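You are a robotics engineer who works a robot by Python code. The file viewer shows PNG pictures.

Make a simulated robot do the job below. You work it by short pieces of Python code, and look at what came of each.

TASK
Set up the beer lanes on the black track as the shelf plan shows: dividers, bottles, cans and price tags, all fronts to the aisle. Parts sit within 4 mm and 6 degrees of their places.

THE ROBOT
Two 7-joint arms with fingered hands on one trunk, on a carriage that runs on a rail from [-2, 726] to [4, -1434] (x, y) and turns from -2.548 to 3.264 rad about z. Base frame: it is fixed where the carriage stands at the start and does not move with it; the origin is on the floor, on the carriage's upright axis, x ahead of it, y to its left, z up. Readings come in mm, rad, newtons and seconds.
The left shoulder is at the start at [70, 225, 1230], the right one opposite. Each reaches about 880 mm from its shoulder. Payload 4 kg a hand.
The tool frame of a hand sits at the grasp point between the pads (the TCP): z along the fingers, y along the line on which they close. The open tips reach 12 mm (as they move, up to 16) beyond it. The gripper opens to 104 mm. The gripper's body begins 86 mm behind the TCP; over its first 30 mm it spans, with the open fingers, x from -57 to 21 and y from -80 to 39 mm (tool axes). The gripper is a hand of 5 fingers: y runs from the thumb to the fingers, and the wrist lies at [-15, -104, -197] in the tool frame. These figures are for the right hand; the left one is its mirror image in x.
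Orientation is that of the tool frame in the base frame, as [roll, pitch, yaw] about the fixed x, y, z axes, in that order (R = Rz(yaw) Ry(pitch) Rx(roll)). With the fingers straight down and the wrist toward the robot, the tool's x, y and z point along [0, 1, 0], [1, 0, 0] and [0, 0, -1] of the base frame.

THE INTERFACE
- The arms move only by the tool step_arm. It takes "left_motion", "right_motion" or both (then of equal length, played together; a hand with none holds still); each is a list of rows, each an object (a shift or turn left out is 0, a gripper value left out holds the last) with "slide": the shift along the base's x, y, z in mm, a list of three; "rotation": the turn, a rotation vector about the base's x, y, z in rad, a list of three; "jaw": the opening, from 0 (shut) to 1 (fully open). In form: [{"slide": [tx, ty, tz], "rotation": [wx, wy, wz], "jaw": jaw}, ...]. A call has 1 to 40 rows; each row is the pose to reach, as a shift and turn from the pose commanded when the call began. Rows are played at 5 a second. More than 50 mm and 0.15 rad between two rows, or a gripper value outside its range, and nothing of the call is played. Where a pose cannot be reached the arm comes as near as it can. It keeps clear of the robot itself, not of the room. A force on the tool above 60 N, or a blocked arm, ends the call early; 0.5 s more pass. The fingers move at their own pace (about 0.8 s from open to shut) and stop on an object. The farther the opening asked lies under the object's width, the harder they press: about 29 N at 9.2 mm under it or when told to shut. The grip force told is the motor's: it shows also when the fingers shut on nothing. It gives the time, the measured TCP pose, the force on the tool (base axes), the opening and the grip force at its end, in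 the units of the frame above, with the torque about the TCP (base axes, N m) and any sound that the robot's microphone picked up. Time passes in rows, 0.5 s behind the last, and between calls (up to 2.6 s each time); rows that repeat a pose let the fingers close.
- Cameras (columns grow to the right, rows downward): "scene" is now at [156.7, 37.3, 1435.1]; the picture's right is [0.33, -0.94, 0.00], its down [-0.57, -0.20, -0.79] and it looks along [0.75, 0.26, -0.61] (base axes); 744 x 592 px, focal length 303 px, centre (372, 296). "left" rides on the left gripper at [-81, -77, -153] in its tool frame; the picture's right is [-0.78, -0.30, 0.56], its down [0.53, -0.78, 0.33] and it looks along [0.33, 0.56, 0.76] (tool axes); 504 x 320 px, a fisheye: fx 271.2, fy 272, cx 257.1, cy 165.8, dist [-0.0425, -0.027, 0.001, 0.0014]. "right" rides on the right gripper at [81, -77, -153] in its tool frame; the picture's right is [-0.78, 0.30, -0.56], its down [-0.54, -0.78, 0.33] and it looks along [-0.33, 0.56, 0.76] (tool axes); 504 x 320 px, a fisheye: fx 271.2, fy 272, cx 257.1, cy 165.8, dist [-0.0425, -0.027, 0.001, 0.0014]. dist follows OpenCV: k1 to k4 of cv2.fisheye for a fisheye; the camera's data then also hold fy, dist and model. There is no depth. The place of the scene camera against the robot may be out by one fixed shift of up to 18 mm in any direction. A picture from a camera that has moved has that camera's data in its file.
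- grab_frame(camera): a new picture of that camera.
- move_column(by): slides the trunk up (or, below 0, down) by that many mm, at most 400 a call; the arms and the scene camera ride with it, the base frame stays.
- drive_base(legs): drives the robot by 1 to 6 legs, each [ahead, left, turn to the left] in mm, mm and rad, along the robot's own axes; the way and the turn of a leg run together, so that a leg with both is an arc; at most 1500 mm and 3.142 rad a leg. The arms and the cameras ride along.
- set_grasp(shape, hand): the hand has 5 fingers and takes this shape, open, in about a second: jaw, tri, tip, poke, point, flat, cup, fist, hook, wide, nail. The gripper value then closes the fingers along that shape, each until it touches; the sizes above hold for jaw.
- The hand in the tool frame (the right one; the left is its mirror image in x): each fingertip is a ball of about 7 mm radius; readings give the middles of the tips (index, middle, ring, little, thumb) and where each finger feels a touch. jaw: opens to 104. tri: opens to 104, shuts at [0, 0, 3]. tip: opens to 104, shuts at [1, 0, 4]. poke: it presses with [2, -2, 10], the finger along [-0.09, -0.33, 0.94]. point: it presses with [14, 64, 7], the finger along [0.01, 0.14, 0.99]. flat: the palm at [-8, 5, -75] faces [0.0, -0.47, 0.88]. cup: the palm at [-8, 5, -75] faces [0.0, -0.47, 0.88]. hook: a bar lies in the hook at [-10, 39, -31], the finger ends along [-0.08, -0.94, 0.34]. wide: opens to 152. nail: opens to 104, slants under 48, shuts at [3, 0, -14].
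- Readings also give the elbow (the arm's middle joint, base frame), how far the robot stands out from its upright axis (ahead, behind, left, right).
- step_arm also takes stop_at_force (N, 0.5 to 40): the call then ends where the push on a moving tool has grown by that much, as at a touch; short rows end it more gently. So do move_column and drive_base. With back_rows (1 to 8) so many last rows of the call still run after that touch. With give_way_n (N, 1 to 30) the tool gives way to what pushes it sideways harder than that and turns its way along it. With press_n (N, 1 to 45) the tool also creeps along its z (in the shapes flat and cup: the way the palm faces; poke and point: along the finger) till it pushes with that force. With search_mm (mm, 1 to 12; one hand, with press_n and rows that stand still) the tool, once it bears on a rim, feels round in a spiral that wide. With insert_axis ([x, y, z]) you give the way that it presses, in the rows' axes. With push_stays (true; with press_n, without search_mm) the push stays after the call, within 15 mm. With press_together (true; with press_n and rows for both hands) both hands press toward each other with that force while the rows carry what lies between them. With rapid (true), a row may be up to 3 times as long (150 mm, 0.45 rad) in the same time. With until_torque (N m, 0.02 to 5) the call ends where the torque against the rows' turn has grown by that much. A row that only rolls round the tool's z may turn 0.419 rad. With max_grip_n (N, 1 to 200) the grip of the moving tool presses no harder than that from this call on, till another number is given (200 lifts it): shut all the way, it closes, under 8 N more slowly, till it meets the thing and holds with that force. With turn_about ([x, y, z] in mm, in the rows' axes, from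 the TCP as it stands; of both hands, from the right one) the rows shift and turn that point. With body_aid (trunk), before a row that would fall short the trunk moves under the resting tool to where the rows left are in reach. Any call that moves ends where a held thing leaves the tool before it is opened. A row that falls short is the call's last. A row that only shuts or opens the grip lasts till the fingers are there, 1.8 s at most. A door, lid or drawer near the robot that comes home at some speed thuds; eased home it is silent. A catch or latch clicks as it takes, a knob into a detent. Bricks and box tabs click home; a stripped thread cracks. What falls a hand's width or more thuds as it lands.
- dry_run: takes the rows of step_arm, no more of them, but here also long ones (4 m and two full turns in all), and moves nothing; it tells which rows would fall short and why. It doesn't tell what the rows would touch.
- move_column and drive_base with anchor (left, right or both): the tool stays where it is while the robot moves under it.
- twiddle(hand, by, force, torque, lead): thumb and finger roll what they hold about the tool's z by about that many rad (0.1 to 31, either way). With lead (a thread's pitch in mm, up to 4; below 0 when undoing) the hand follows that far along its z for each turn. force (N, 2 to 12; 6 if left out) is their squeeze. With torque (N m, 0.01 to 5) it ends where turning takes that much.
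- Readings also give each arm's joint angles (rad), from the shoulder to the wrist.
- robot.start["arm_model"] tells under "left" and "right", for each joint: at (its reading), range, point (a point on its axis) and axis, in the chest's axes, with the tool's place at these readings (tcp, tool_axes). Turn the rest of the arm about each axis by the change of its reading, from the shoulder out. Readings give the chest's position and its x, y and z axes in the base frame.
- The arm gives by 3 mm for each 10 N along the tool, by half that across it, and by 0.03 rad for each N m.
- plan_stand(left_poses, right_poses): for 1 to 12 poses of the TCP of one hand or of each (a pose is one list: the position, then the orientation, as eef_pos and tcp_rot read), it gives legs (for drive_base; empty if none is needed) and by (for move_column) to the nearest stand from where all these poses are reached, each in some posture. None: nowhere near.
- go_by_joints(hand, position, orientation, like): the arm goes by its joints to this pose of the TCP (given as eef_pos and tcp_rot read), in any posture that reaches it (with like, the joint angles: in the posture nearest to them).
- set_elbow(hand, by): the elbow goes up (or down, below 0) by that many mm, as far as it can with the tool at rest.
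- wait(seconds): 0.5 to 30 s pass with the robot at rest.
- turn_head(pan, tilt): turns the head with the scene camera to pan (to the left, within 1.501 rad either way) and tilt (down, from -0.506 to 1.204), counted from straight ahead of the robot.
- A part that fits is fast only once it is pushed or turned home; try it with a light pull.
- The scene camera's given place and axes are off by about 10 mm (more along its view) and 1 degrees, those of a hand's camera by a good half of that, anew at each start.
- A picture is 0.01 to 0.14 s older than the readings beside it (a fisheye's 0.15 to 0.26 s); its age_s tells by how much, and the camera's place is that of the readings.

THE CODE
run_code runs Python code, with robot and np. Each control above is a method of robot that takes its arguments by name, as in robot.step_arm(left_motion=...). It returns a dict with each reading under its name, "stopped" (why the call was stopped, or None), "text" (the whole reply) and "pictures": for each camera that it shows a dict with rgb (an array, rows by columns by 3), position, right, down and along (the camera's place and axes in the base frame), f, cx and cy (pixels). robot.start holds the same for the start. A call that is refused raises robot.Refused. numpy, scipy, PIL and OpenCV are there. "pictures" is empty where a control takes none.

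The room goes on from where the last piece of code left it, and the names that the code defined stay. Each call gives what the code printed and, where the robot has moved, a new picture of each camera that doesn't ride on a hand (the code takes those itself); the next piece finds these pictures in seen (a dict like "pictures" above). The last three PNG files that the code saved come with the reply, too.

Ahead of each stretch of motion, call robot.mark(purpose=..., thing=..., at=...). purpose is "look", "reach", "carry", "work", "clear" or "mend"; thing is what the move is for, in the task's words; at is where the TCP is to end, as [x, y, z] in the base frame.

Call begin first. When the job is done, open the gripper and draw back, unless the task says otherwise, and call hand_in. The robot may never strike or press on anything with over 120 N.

Request:
begin()

```text
The code runs in /workdir/runs/start0.
time: 0.0
left_eef_pos: [560.0, 123.0, 1305.8]
left_tcp_rot: [-3.141, 0.0, 1.572]
left_contact_force: [-0.4, -0.2, 0.0]
left_ft_torque: [-0.01, -0.01, 0.0]
left_width: 103.4
left_gripper_force: 0.0
left_shape: jaw
left_fingertips: [[-6.3, 58.1, 3.1], [11.6, 58.8, 3.8], [28.9, 60.2, 0.4], [42.9, 56.8, -19.3], [-0.2, -59.4, 2.2]]
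left_joint angles: [1.78, 0.499, -0.986, 1.635, 1.189, -1.934, 0.953]
left_elbow: [364.6, 374.3, 1308.3]
right_eef_pos: [420.8, -265.6, 1283.3]
right_tcp_rot: [3.141, -0.002, 1.569]
right_contact_force: [-0.3, -0.3, 0.1]
right_ft_torque: [0.03, 0.0, -0.01]
right_width: 103.5
right_gripper_force: 0.0
right_shape: jaw
right_fingertips: [[5.7, 57.8, 3.3], [-11.3, 59.2, 3.8], [-28.0, 58.7, -0.2], [-43.0, 56.8, -19.2], [-0.4, -59.0, 2.0]]
right_joint angles: [1.995, 1.138, -1.136, 2.128, -1.525, 1.817, -2.166]
right_elbow: [210.6, -526.3, 1304.0]
trunk travel left (down, up): [-725.0, 215.0]
robot x, y, heading: [-1.8, 4.6, 0.002]
stands out: [636.0, 228.0, 947.0, 1654.0]
chest position: [-0.2, -0.4, 1229.5]
chest axes: [[1.0, 0.0, 0.0], [0.0, 1.0, 0.0], [0.0, 0.0, 1.0]]
head pan, tilt: [0.337, 0.653]
at 0 s; pictures: scene
```

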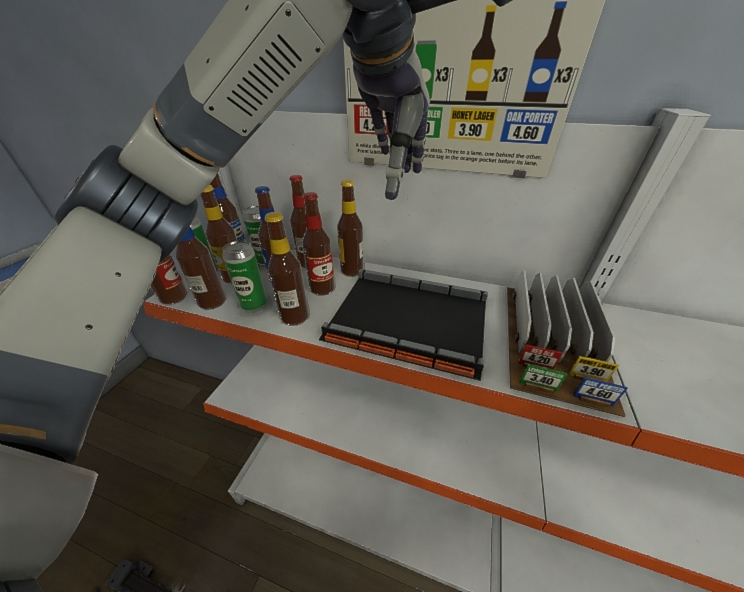

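```python
from PIL import Image
import cv2, pickle
print(robot.start.keys())
print(robot.start['arm_model'])
P={}
for c in ['scene','left','right']:
    r=robot.grab_frame(camera=c)
    p=r['pictures'][c]
    P[c]=p
    print(c,{k:v for k,v in p.items() if k!='rgb'})
    im=Image.fromarray(p['rgb']); im=im.resize((im.width*2,im.height*2),Image.LANCZOS); im.save(c+'0.png')
print(r['text'])
```

```text
dict_keys(['stopped', 'text', 'time', 'left_eef_pos', 'left_tcp_rot', 'left_contact_force', 'left_ft_torque', 'left_width', 'left_gripper_force', 'left_shape', 'left_fingertips', 'left_joint angles', 'left_elbow', 'right_eef_pos', 'right_tcp_rot', 'right_contact_force', 'right_ft_torque', 'right_width', 'right_gripper_force', 'right_shape', 'right_fingertips', 'right_joint angles', 'right_elbow', 'trunk travel left (down, up)', 'robot x, y, heading', 'stands out', 'chest position', 'chest axes', 'head pan, tilt', 'pictures', 'arm_model'])
{'left': {'at': [1.78058, 0.49864, -0.98663, 1.63555, 1.18874, -1.93348, 0.95295], 'range': [[-1.15192, 2.96706], [-0.40143, 2.56563], [-2.56563, 2.56563], [0.03491, 2.51327], [-2.86234, 2.86234], [-2.00713, 2.00713], [-3.00197, 3.00197]], 'point': [[70.0, 155.0, 0.0], [70.0, 225.0, 0.0], [157.6, 273.8, 18.7], [367.5, 372.9, 74.6], [407.5, 303.5, 141.5], [455.2, 137.7, 274.1], [488.3, 137.7, 230.2]], 'axis': [[0.0, -1.0, 0.0], [-0.2083, 0.0, 0.9781], [-0.859, -0.4782, -0.1829], [0.4317, -0.4844, -0.7609], [-0.2191, 0.762, -0.6094], [-0.651, -0.5794, -0.4904], [-0.6018, 0.0001, 0.7987]], 'slides': [False, False, False, False, False, False, False], 'tcp': [559.6, 122.6, 76.8], 'tool_axes': [[-0.0001, 1.0, -0.0002], [1.0, 0.0001, 0.0], [0.0, -0.0002, -1.0]]}, 'right': {'at': [1.99578, 1.1383, -1.13603, 2.12703, -1.52559, 1.81741, -2.1656], 'range':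 [[-1.15192, 2.96706], [-0.40143, 2.56563], [-2.56563, 2.56563], [0.03491, 2.51327], [-2.86234, 2.86234], [-2.00713, 2.00713], [-3.00197, 3.00197]], 'point': [[70.0, -155.0, 0.0], [70.0, -225.0, 0.0], [108.9, -317.6, 17.6], [211.3, -526.1, 73.2], [253.4, -455.4, 137.3], [316.1, -280.8, 251.2], [349.2, -280.8, 207.2]], 'axis': [[0.0, -1.0, 0.0], [0.4123, 0.0, -0.9111], [0.3818, -0.9079, 0.1728], [-0.7224, -0.1765, 0.6686], [0.2881, 0.8021, 0.523], [-0.6606, 0.5619, -0.4978], [0.6019, 0.0002, -0.7986]], 'slides': [False, False, False, False, False, False, False], 'tcp': [420.6, -265.7, 53.9], 'tool_axes': [[0.0013, 1.0, 0.0012], [1.0, -0.0013, 0.0001], [0.0001, 0.0012, -1.0]]}}
scene {'position': array([ 156.7,   37.3, 1435.1]), 'right': array([ 0.33 , -0.944,  0.   ]), 'down': array([-0.5733, -0.2004, -0.7944]), 'along': array([ 0.7499,  0.2621, -0.6073]), 'f': 303.4, 'cx': 372.0, 'cy': 296.0, 'age_s': 0.023}
left {'position': array([ 481.3,   41.8, 1459.4]), 'right': array([-0.296 , -0.7763, -0.5565]), 'down': array([-0.7766,  0.5348, -0.3329]), 'along': array([ 0.5561,  0.3337, -0.7612]), 'f': 271.2, 'cx': 257.1, 'cy': 165.8, 'fy': 272.0, 'dist': array([-0.0425, -0.027 ,  0.001 ,  0.0014]), 'model': 'fisheye', 'age_s': 0.158}
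right {'position': array([ 343.9, -184.9, 1437.7]), 'right': array([ 0.2939, -0.777 ,  0.5567]), 'down': array([-0.7775, -0.5331, -0.3335]), 'along': array([ 0.5559, -0.3348, -0.7608]), 'f': 271.2, 'cx': 257.1, 'cy': 165.8, 'fy': 272.0, 'dist': array([-0.0425, -0.027 ,  0.001 ,  0.0014]), 'model': 'fisheye', 'age_s': 0.251}
taken
at 0 s; pictures: scene0.png, left0.png, right0.png
```

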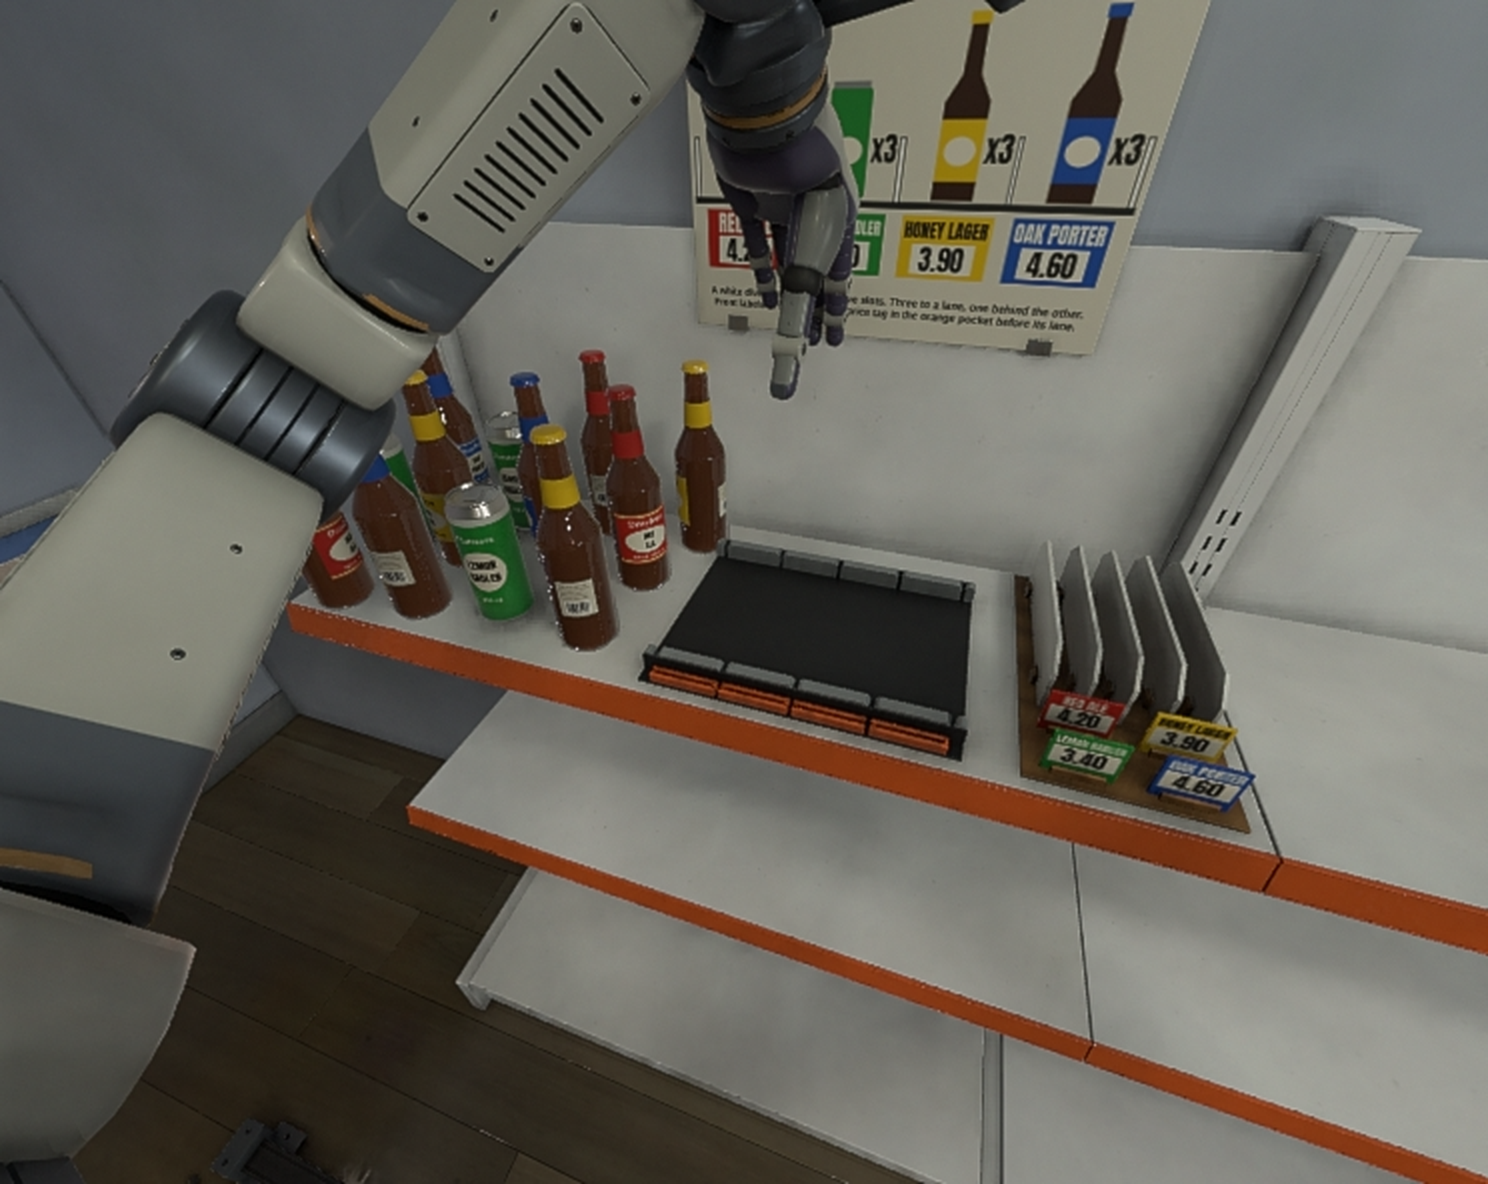

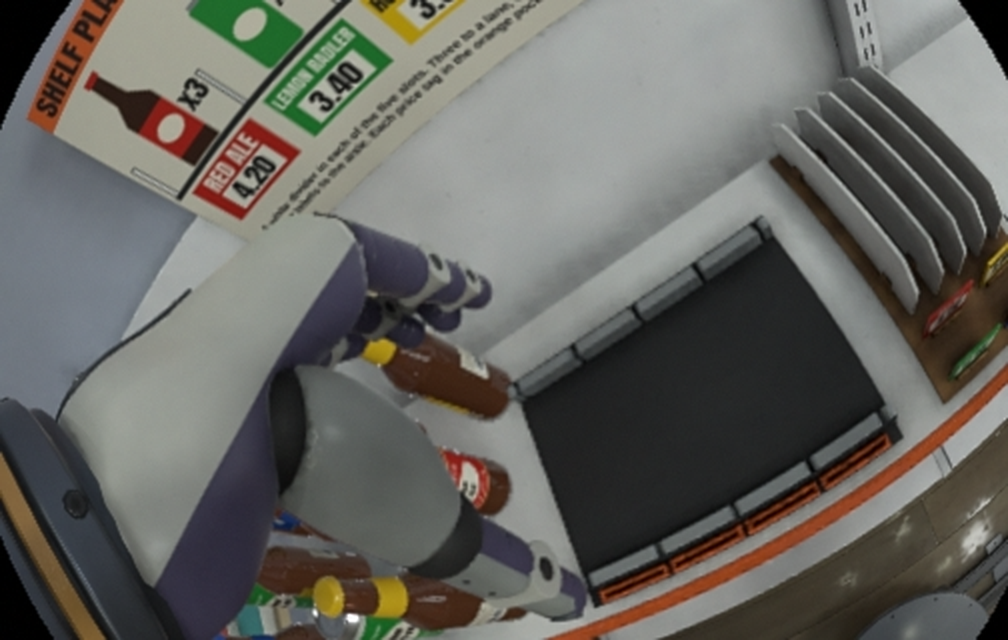

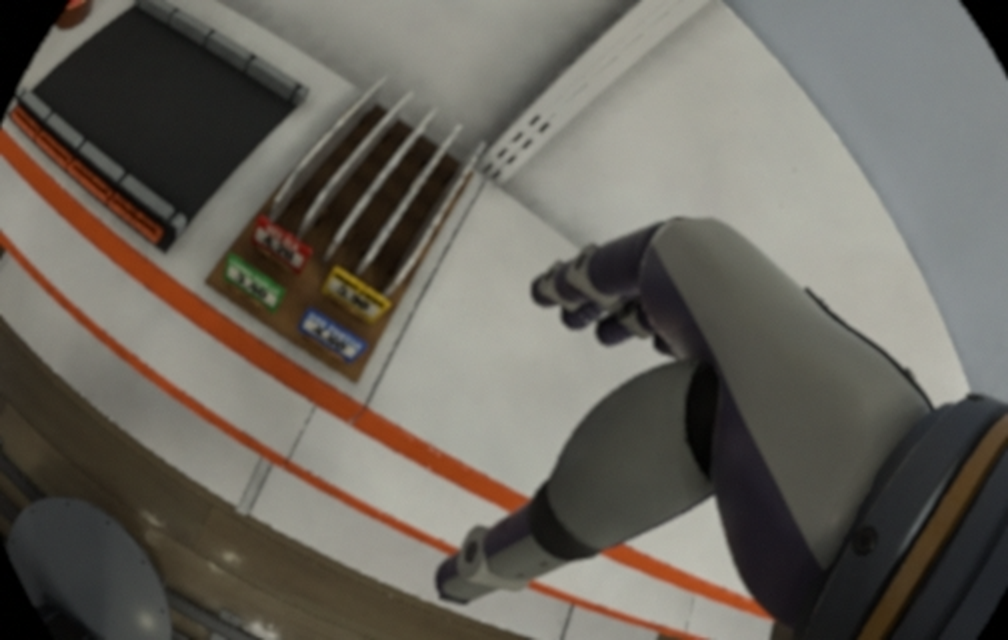

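```python
import os
lib = r'''
import numpy as np, cv2, pickle
from PIL import Image, ImageDraw
from scipy.spatial.transform import Rotation as Rot
def camR(p): 
    M=np.array([p['right'],p['down'],p['along']],float).T
    U,S,V=np.linalg.svd(M); return U@V
def ray(p,u,v):
    R=camR(p)
    if p.get('model')=='fisheye':
        x=(u-p['cx'])/p['f']; y=(v-p['cy'])/p['fy']; td=np.hypot(x,y); k=p['dist']; t=td
        for i in range(30):
            f=t*(1+k[0]*t**2+k[1]*t**4+k[2]*t**6+k[3]*t**8)-td
            t-=f/(1+3*k[0]*t**2+5*k[1]*t**4+7*k[2]*t**6+9*k[3]*t**8)
        d=np.array([x/td*np.sin(t),y/td*np.sin(t),np.cos(t)]) if td>1e-9 else np.array([0,0,1.])
    else:
        d=np.array([(u-p['cx'])/p['f'],(v-p['cy'])/p['f'],1.]); d/=np.linalg.norm(d)
    return R@d
def proj(p,X):
    X=np.asarray(X,float); c=(X-np.asarray(p['position']))@camR(p)
    if p.get('model')=='fisheye':
        r=np.hypot(c[...,0],c[...,1]); t=np.arctan2(r,c[...,2]); k=p['dist']
        td=t*(1+k[0]*t**2+k[1]*t**4+k[2]*t**6+k[3]*t**8); r=np.maximum(r,1e-9)
        return np.stack([p['cx']+p['f']*td*c[...,0]/r,p['cy']+p['fy']*td*c[...,1]/r],-1)
    return np.stack([p['cx']+p['f']*c[...,0]/c[...,2],p['cy']+p['f']*c[...,1]/c[...,2]],-1)
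def onplane(p,u,v,val,ax=2):
    d=ray(p,u,v); o=np.asarray(p['position']); return o+d*(val-o[ax])/d[ax]
def tri(obs):
    A=np.zeros((3,3)); b=np.zeros(3)
    for p,u,v in obs:
        d=ray(p,u,v); M=np.eye(3)-np.outer(d,d); A+=M; b+=M@p['position']
    X=np.linalg.solve(A,b)
    return X,[np.round(proj(p,X)-[u,v],1) for p,u,v in obs]
def crop(p,box,s,name,grid=20,pts=None,gain=1.0,gamma=1.0,lines=None):
    rgb=p['rgb'] if isinstance(p,dict) else p
    x0,y0,x1,y1=box
    a=np.clip(255*(rgb[y0:y1,x0:x1]/255.*gain)**gamma,0,255).astype(np.uint8)
    im=Image.fromarray(a).resize(((x1-x0)*s,(y1-y0)*s),Image.BICUBIC); d=ImageDraw.Draw(im)
    if grid:
        for x in range((x0//grid+1)*grid,x1,grid):
            X=(x-x0+.5)*s; d.line([X,0,X,8],fill=(255,255,0)); d.text((X+2,8),str(x),fill=(255,255,0))
            for y in range((y0//grid+1)*grid,y1,grid):
                Y=(y-y0+.5)*s; d.line([X-2,Y,X+2,Y],fill=(0,255,255)); d.line([X,Y-2,X,Y+2],fill=(0,255,255))
        for y in range((y0//grid+1)*grid,y1,grid):
            Y=(y-y0+.5)*s; d.line([0,Y,8,Y],fill=(255,255,0)); d.text((10,Y-5),str(y),fill=(255,255,0))
    if pts is not None:
        for q in pts:
            u,v=proj(p,q) if len(q)==3 else q
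            X=(u-x0+.5)*s; Y=(v-y0+.5)*s; d.ellipse([X-2,Y-2,X+2,Y+2],outline=(255,0,255),fill=(255,0,255))
    if lines is not None:
        for a_,b_ in lines:
            Q=proj(p,np.linspace(a_,b_,12)); d.line([((u-x0+.5)*s,(v-y0+.5)*s) for u,v in Q],fill=(255,0,255))
    im.save(name); return im
def warp(p,origin,ex,ey,W,H,res):
    # image whose pixel (i,j) shows the point origin+ex*i*res+ey*j*res
    i,j=np.meshgrid(np.arange(W),np.arange(H))
    X=np.asarray(origin,float)+i[...,None]*res*np.asarray(ex,float)+j[...,None]*res*np.asarray(ey,float)
    uv=proj(p,X).astype(np.float32)
    return cv2.remap(p['rgb'],uv[...,0],uv[...,1],cv2.INTER_CUBIC)
def topview(p,z,xr,yr,res,name=None,grid=20,gain=1.,gamma=1.,pts=None):
    W=int((yr[1]-yr[0])/res); H=int((xr[1]-xr[0])/res)
    a=warp(p,[xr[1],yr[1],z],[0,-1,0],[-1,0,0],W,H,res)
    a=np.clip(255*(a/255.*gain)**gamma,0,255).astype(np.uint8)
    im=Image.fromarray(a); d=ImageDraw.Draw(im)
    if grid:
        for y in range(int(np.ceil(yr[0]/grid))*grid,int(yr[1]),grid):
            X=(yr[1]-y)/res; d.text((X-8,0),str(y),fill=(255,255,0))
            for x in range(int(np.ceil(xr[0]/grid))*grid,int(xr[1]),grid):
                Y=(xr[1]-x)/res; d.line([X-2,Y,X+2,Y],fill=(0,255,255)); d.line([X,Y-2,X,Y+2],fill=(0,255,255))
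        for x in range(int(np.ceil(xr[0]/grid))*grid,int(xr[1]),grid): d.text((0,(xr[1]-x)/res-5),str(x),fill=(255,255,0))
    if pts is not None:
        for q in pts:
            X=(yr[1]-q[1])/res; Y=(xr[1]-q[0])/res; d.ellipse([X-2,Y-2,X+2,Y+2],fill=(255,0,255))
    if name: im.save(name)
    return im
def stack(cam,n=6):
    ps=[robot.grab_frame(camera=cam)['pictures'][cam] for i in range(n)]
    p=dict(ps[-1]); p['rgb']=np.mean([q['rgb'].astype(float) for q in ps],0).round().astype(np.uint8); return p
'''
open('lib.py','w').write(lib); exec(lib)
np.set_printoptions(precision=2,suppress=True,linewidth=160)
S0=stack('scene',8); L0=stack('left',8); R0=stack('right',8)
print(np.abs(S0['rgb'].astype(int)-P['scene']['rgb']).mean())
crop(S0,(310,250,500,400),7,'a.png',gamma=0.7)
crop(S0,(490,255,650,430),7,'b.png',gamma=0.7)
crop(L0,(240,20,504,320),5,'c.png',gamma=0.7)
```

```text
0.6051845696502954
at 0 s; pictures: a.png, b.png, c.png
```

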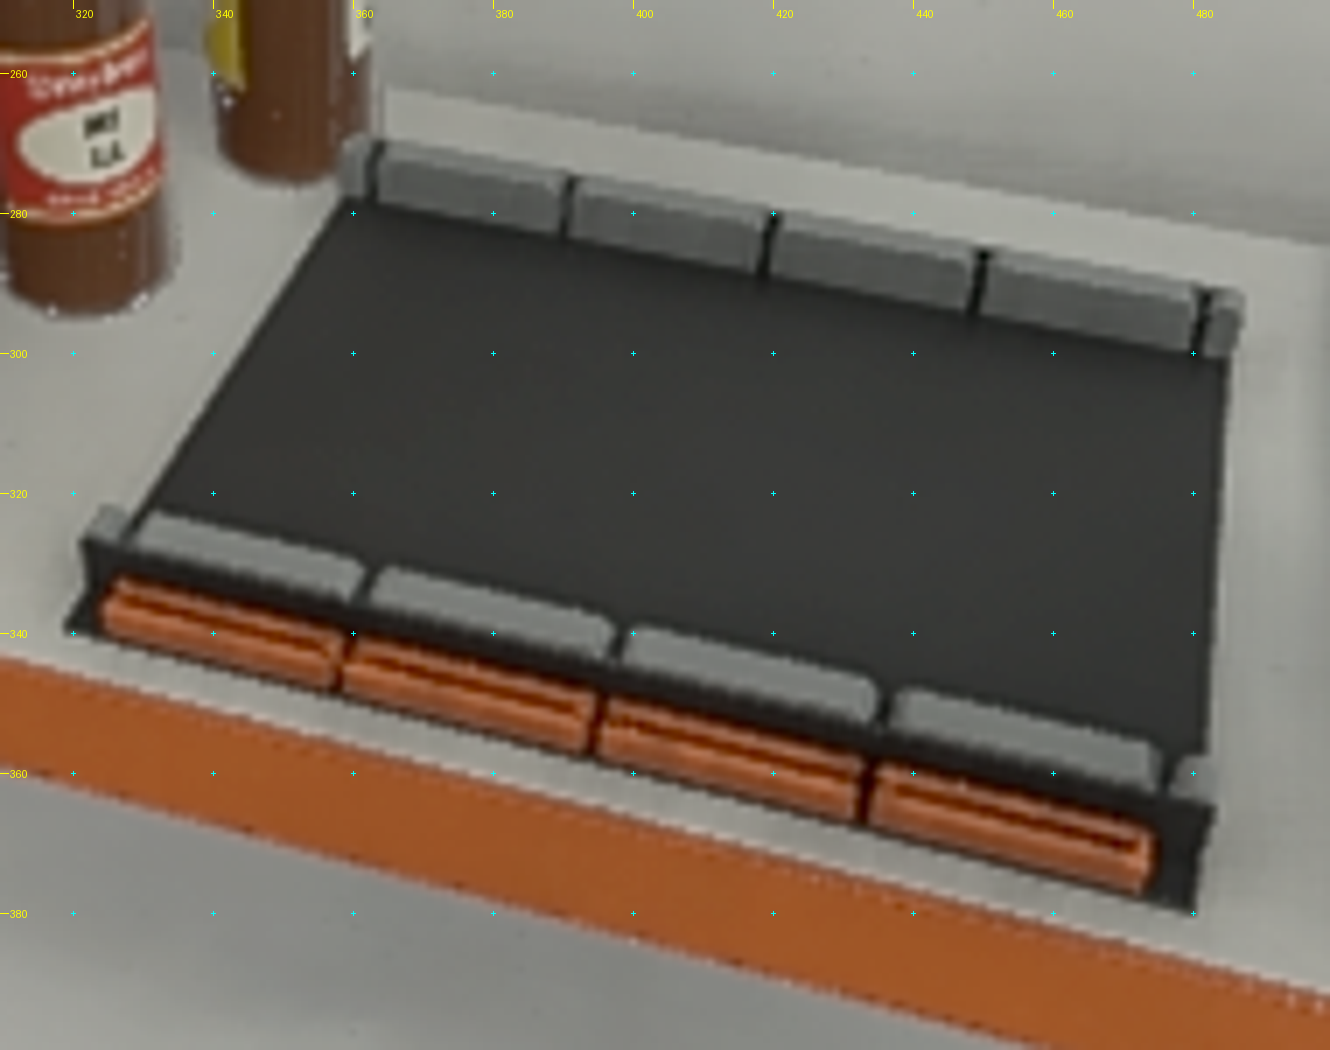

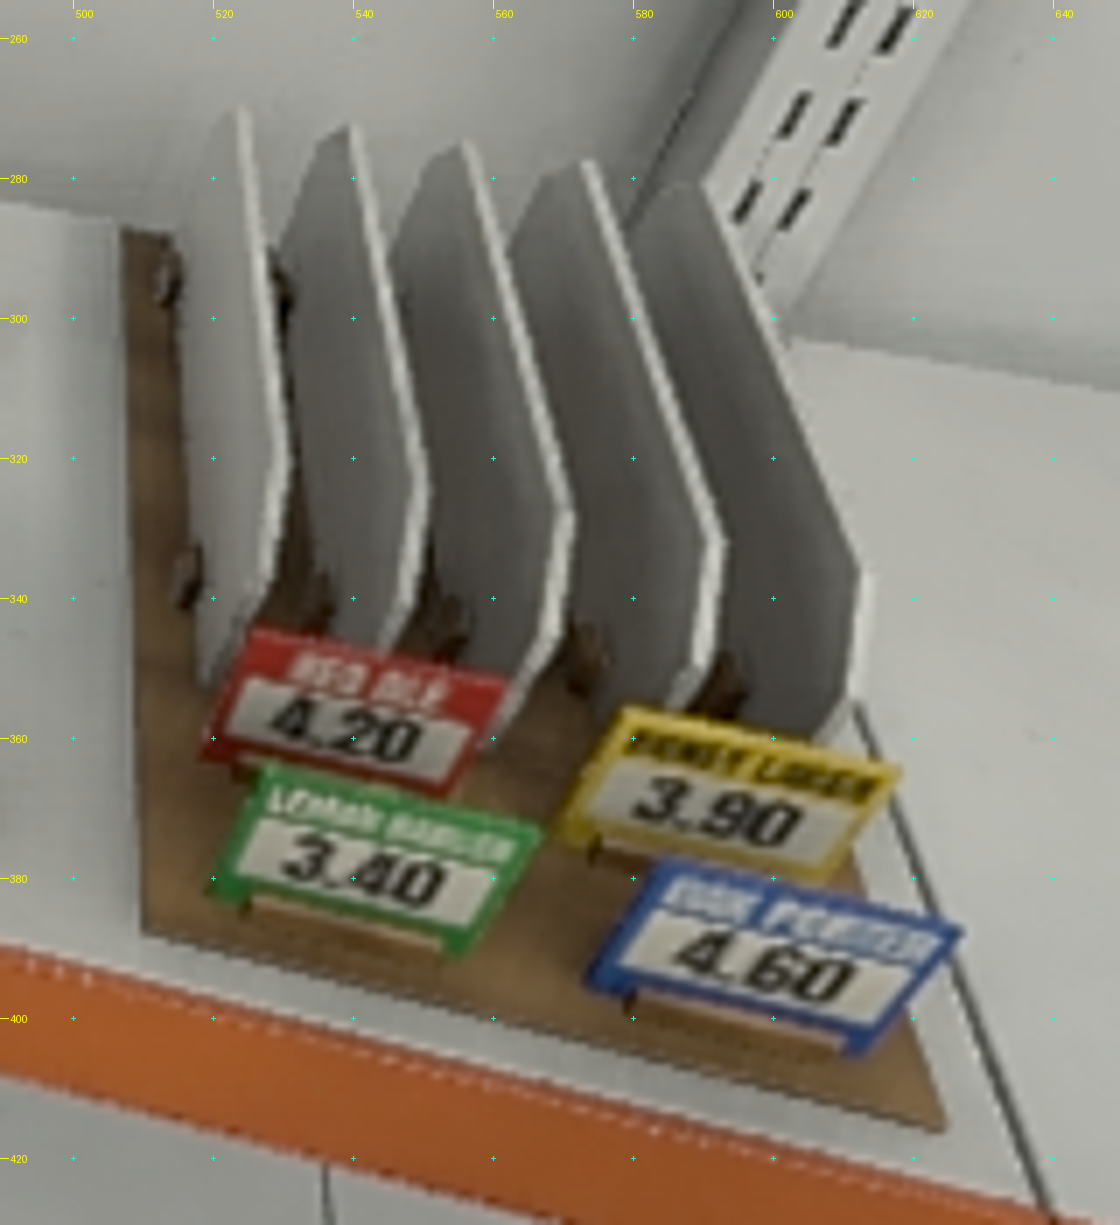

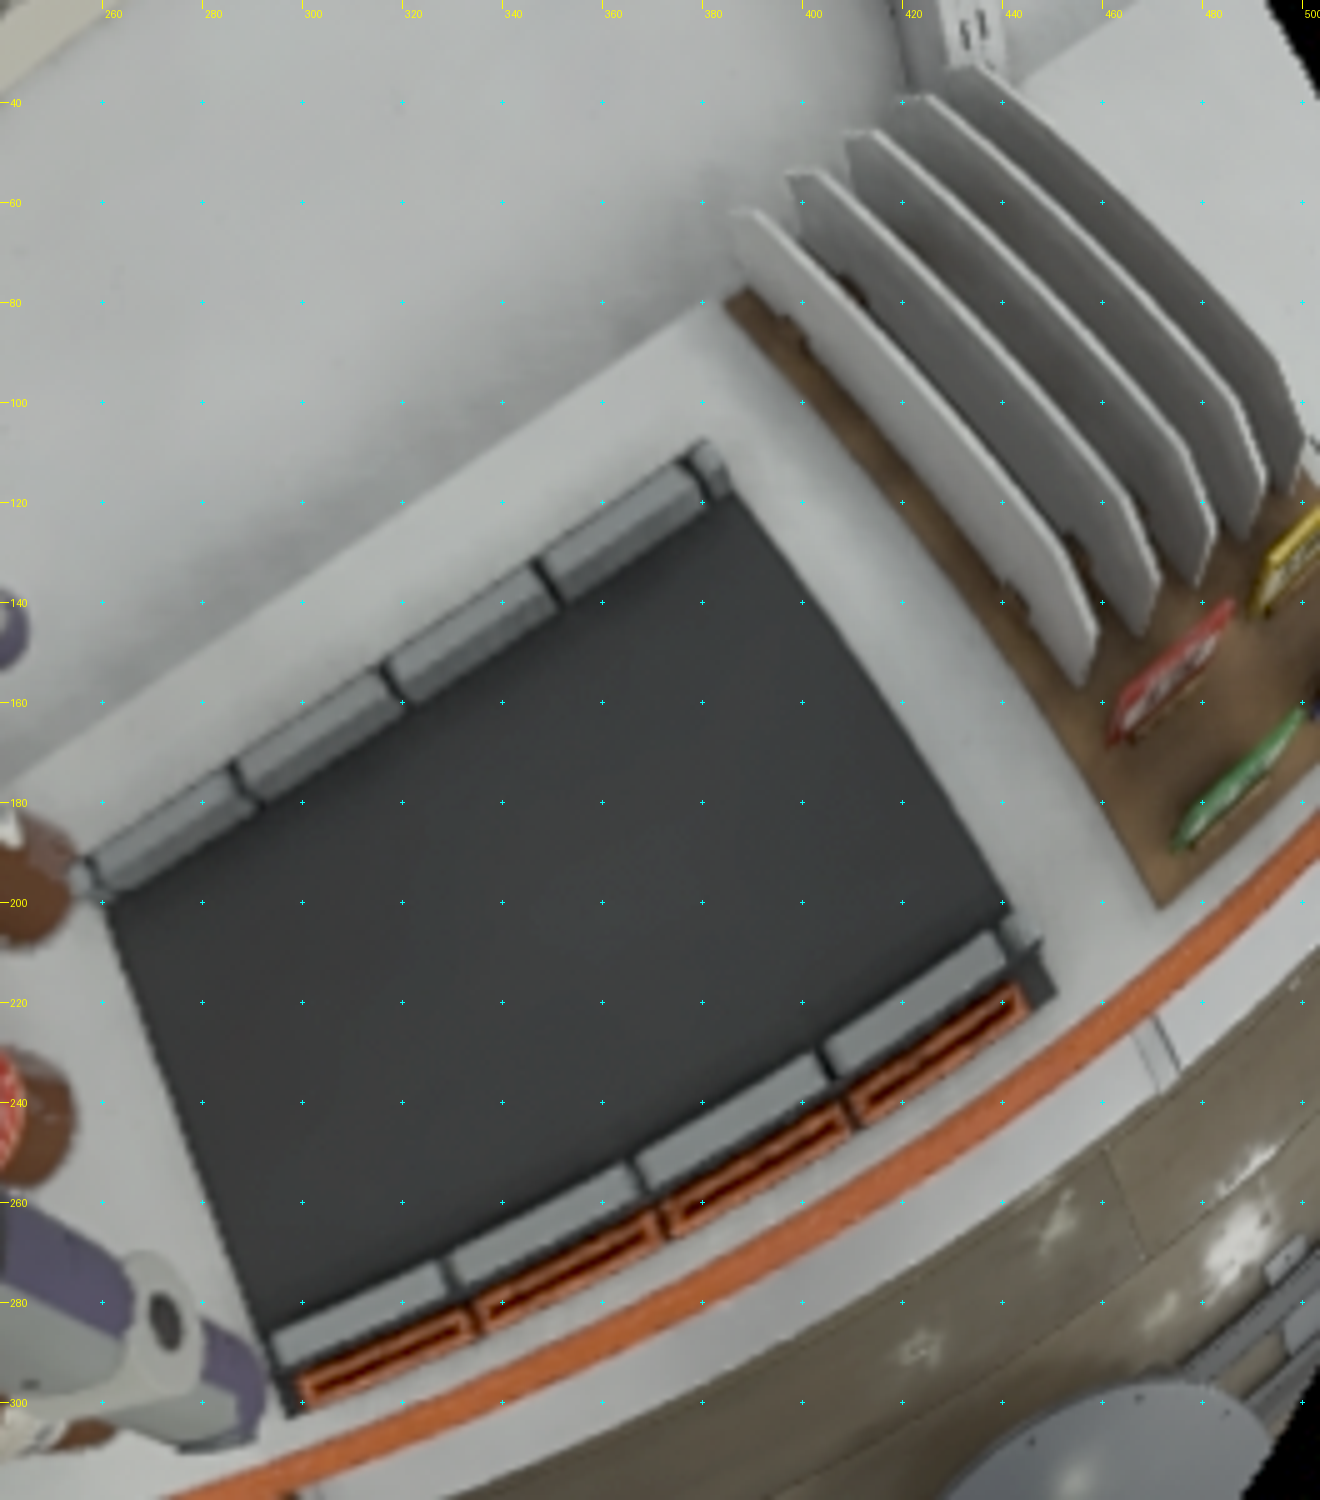

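```python
crop(R0,(0,0,260,210),5,'a.png',gamma=0.7)
crop(S0,(135,160,375,340),6,'b.png',gamma=0.7)
im=Image.fromarray(L0['rgb'][0:170,0:330]).resize((1650,850),Image.BICUBIC).rotate(-38,Image.BICUBIC,expand=True); im.save('c.png')
```

```text
at 0 s; pictures: a.png, b.png, c.png
```

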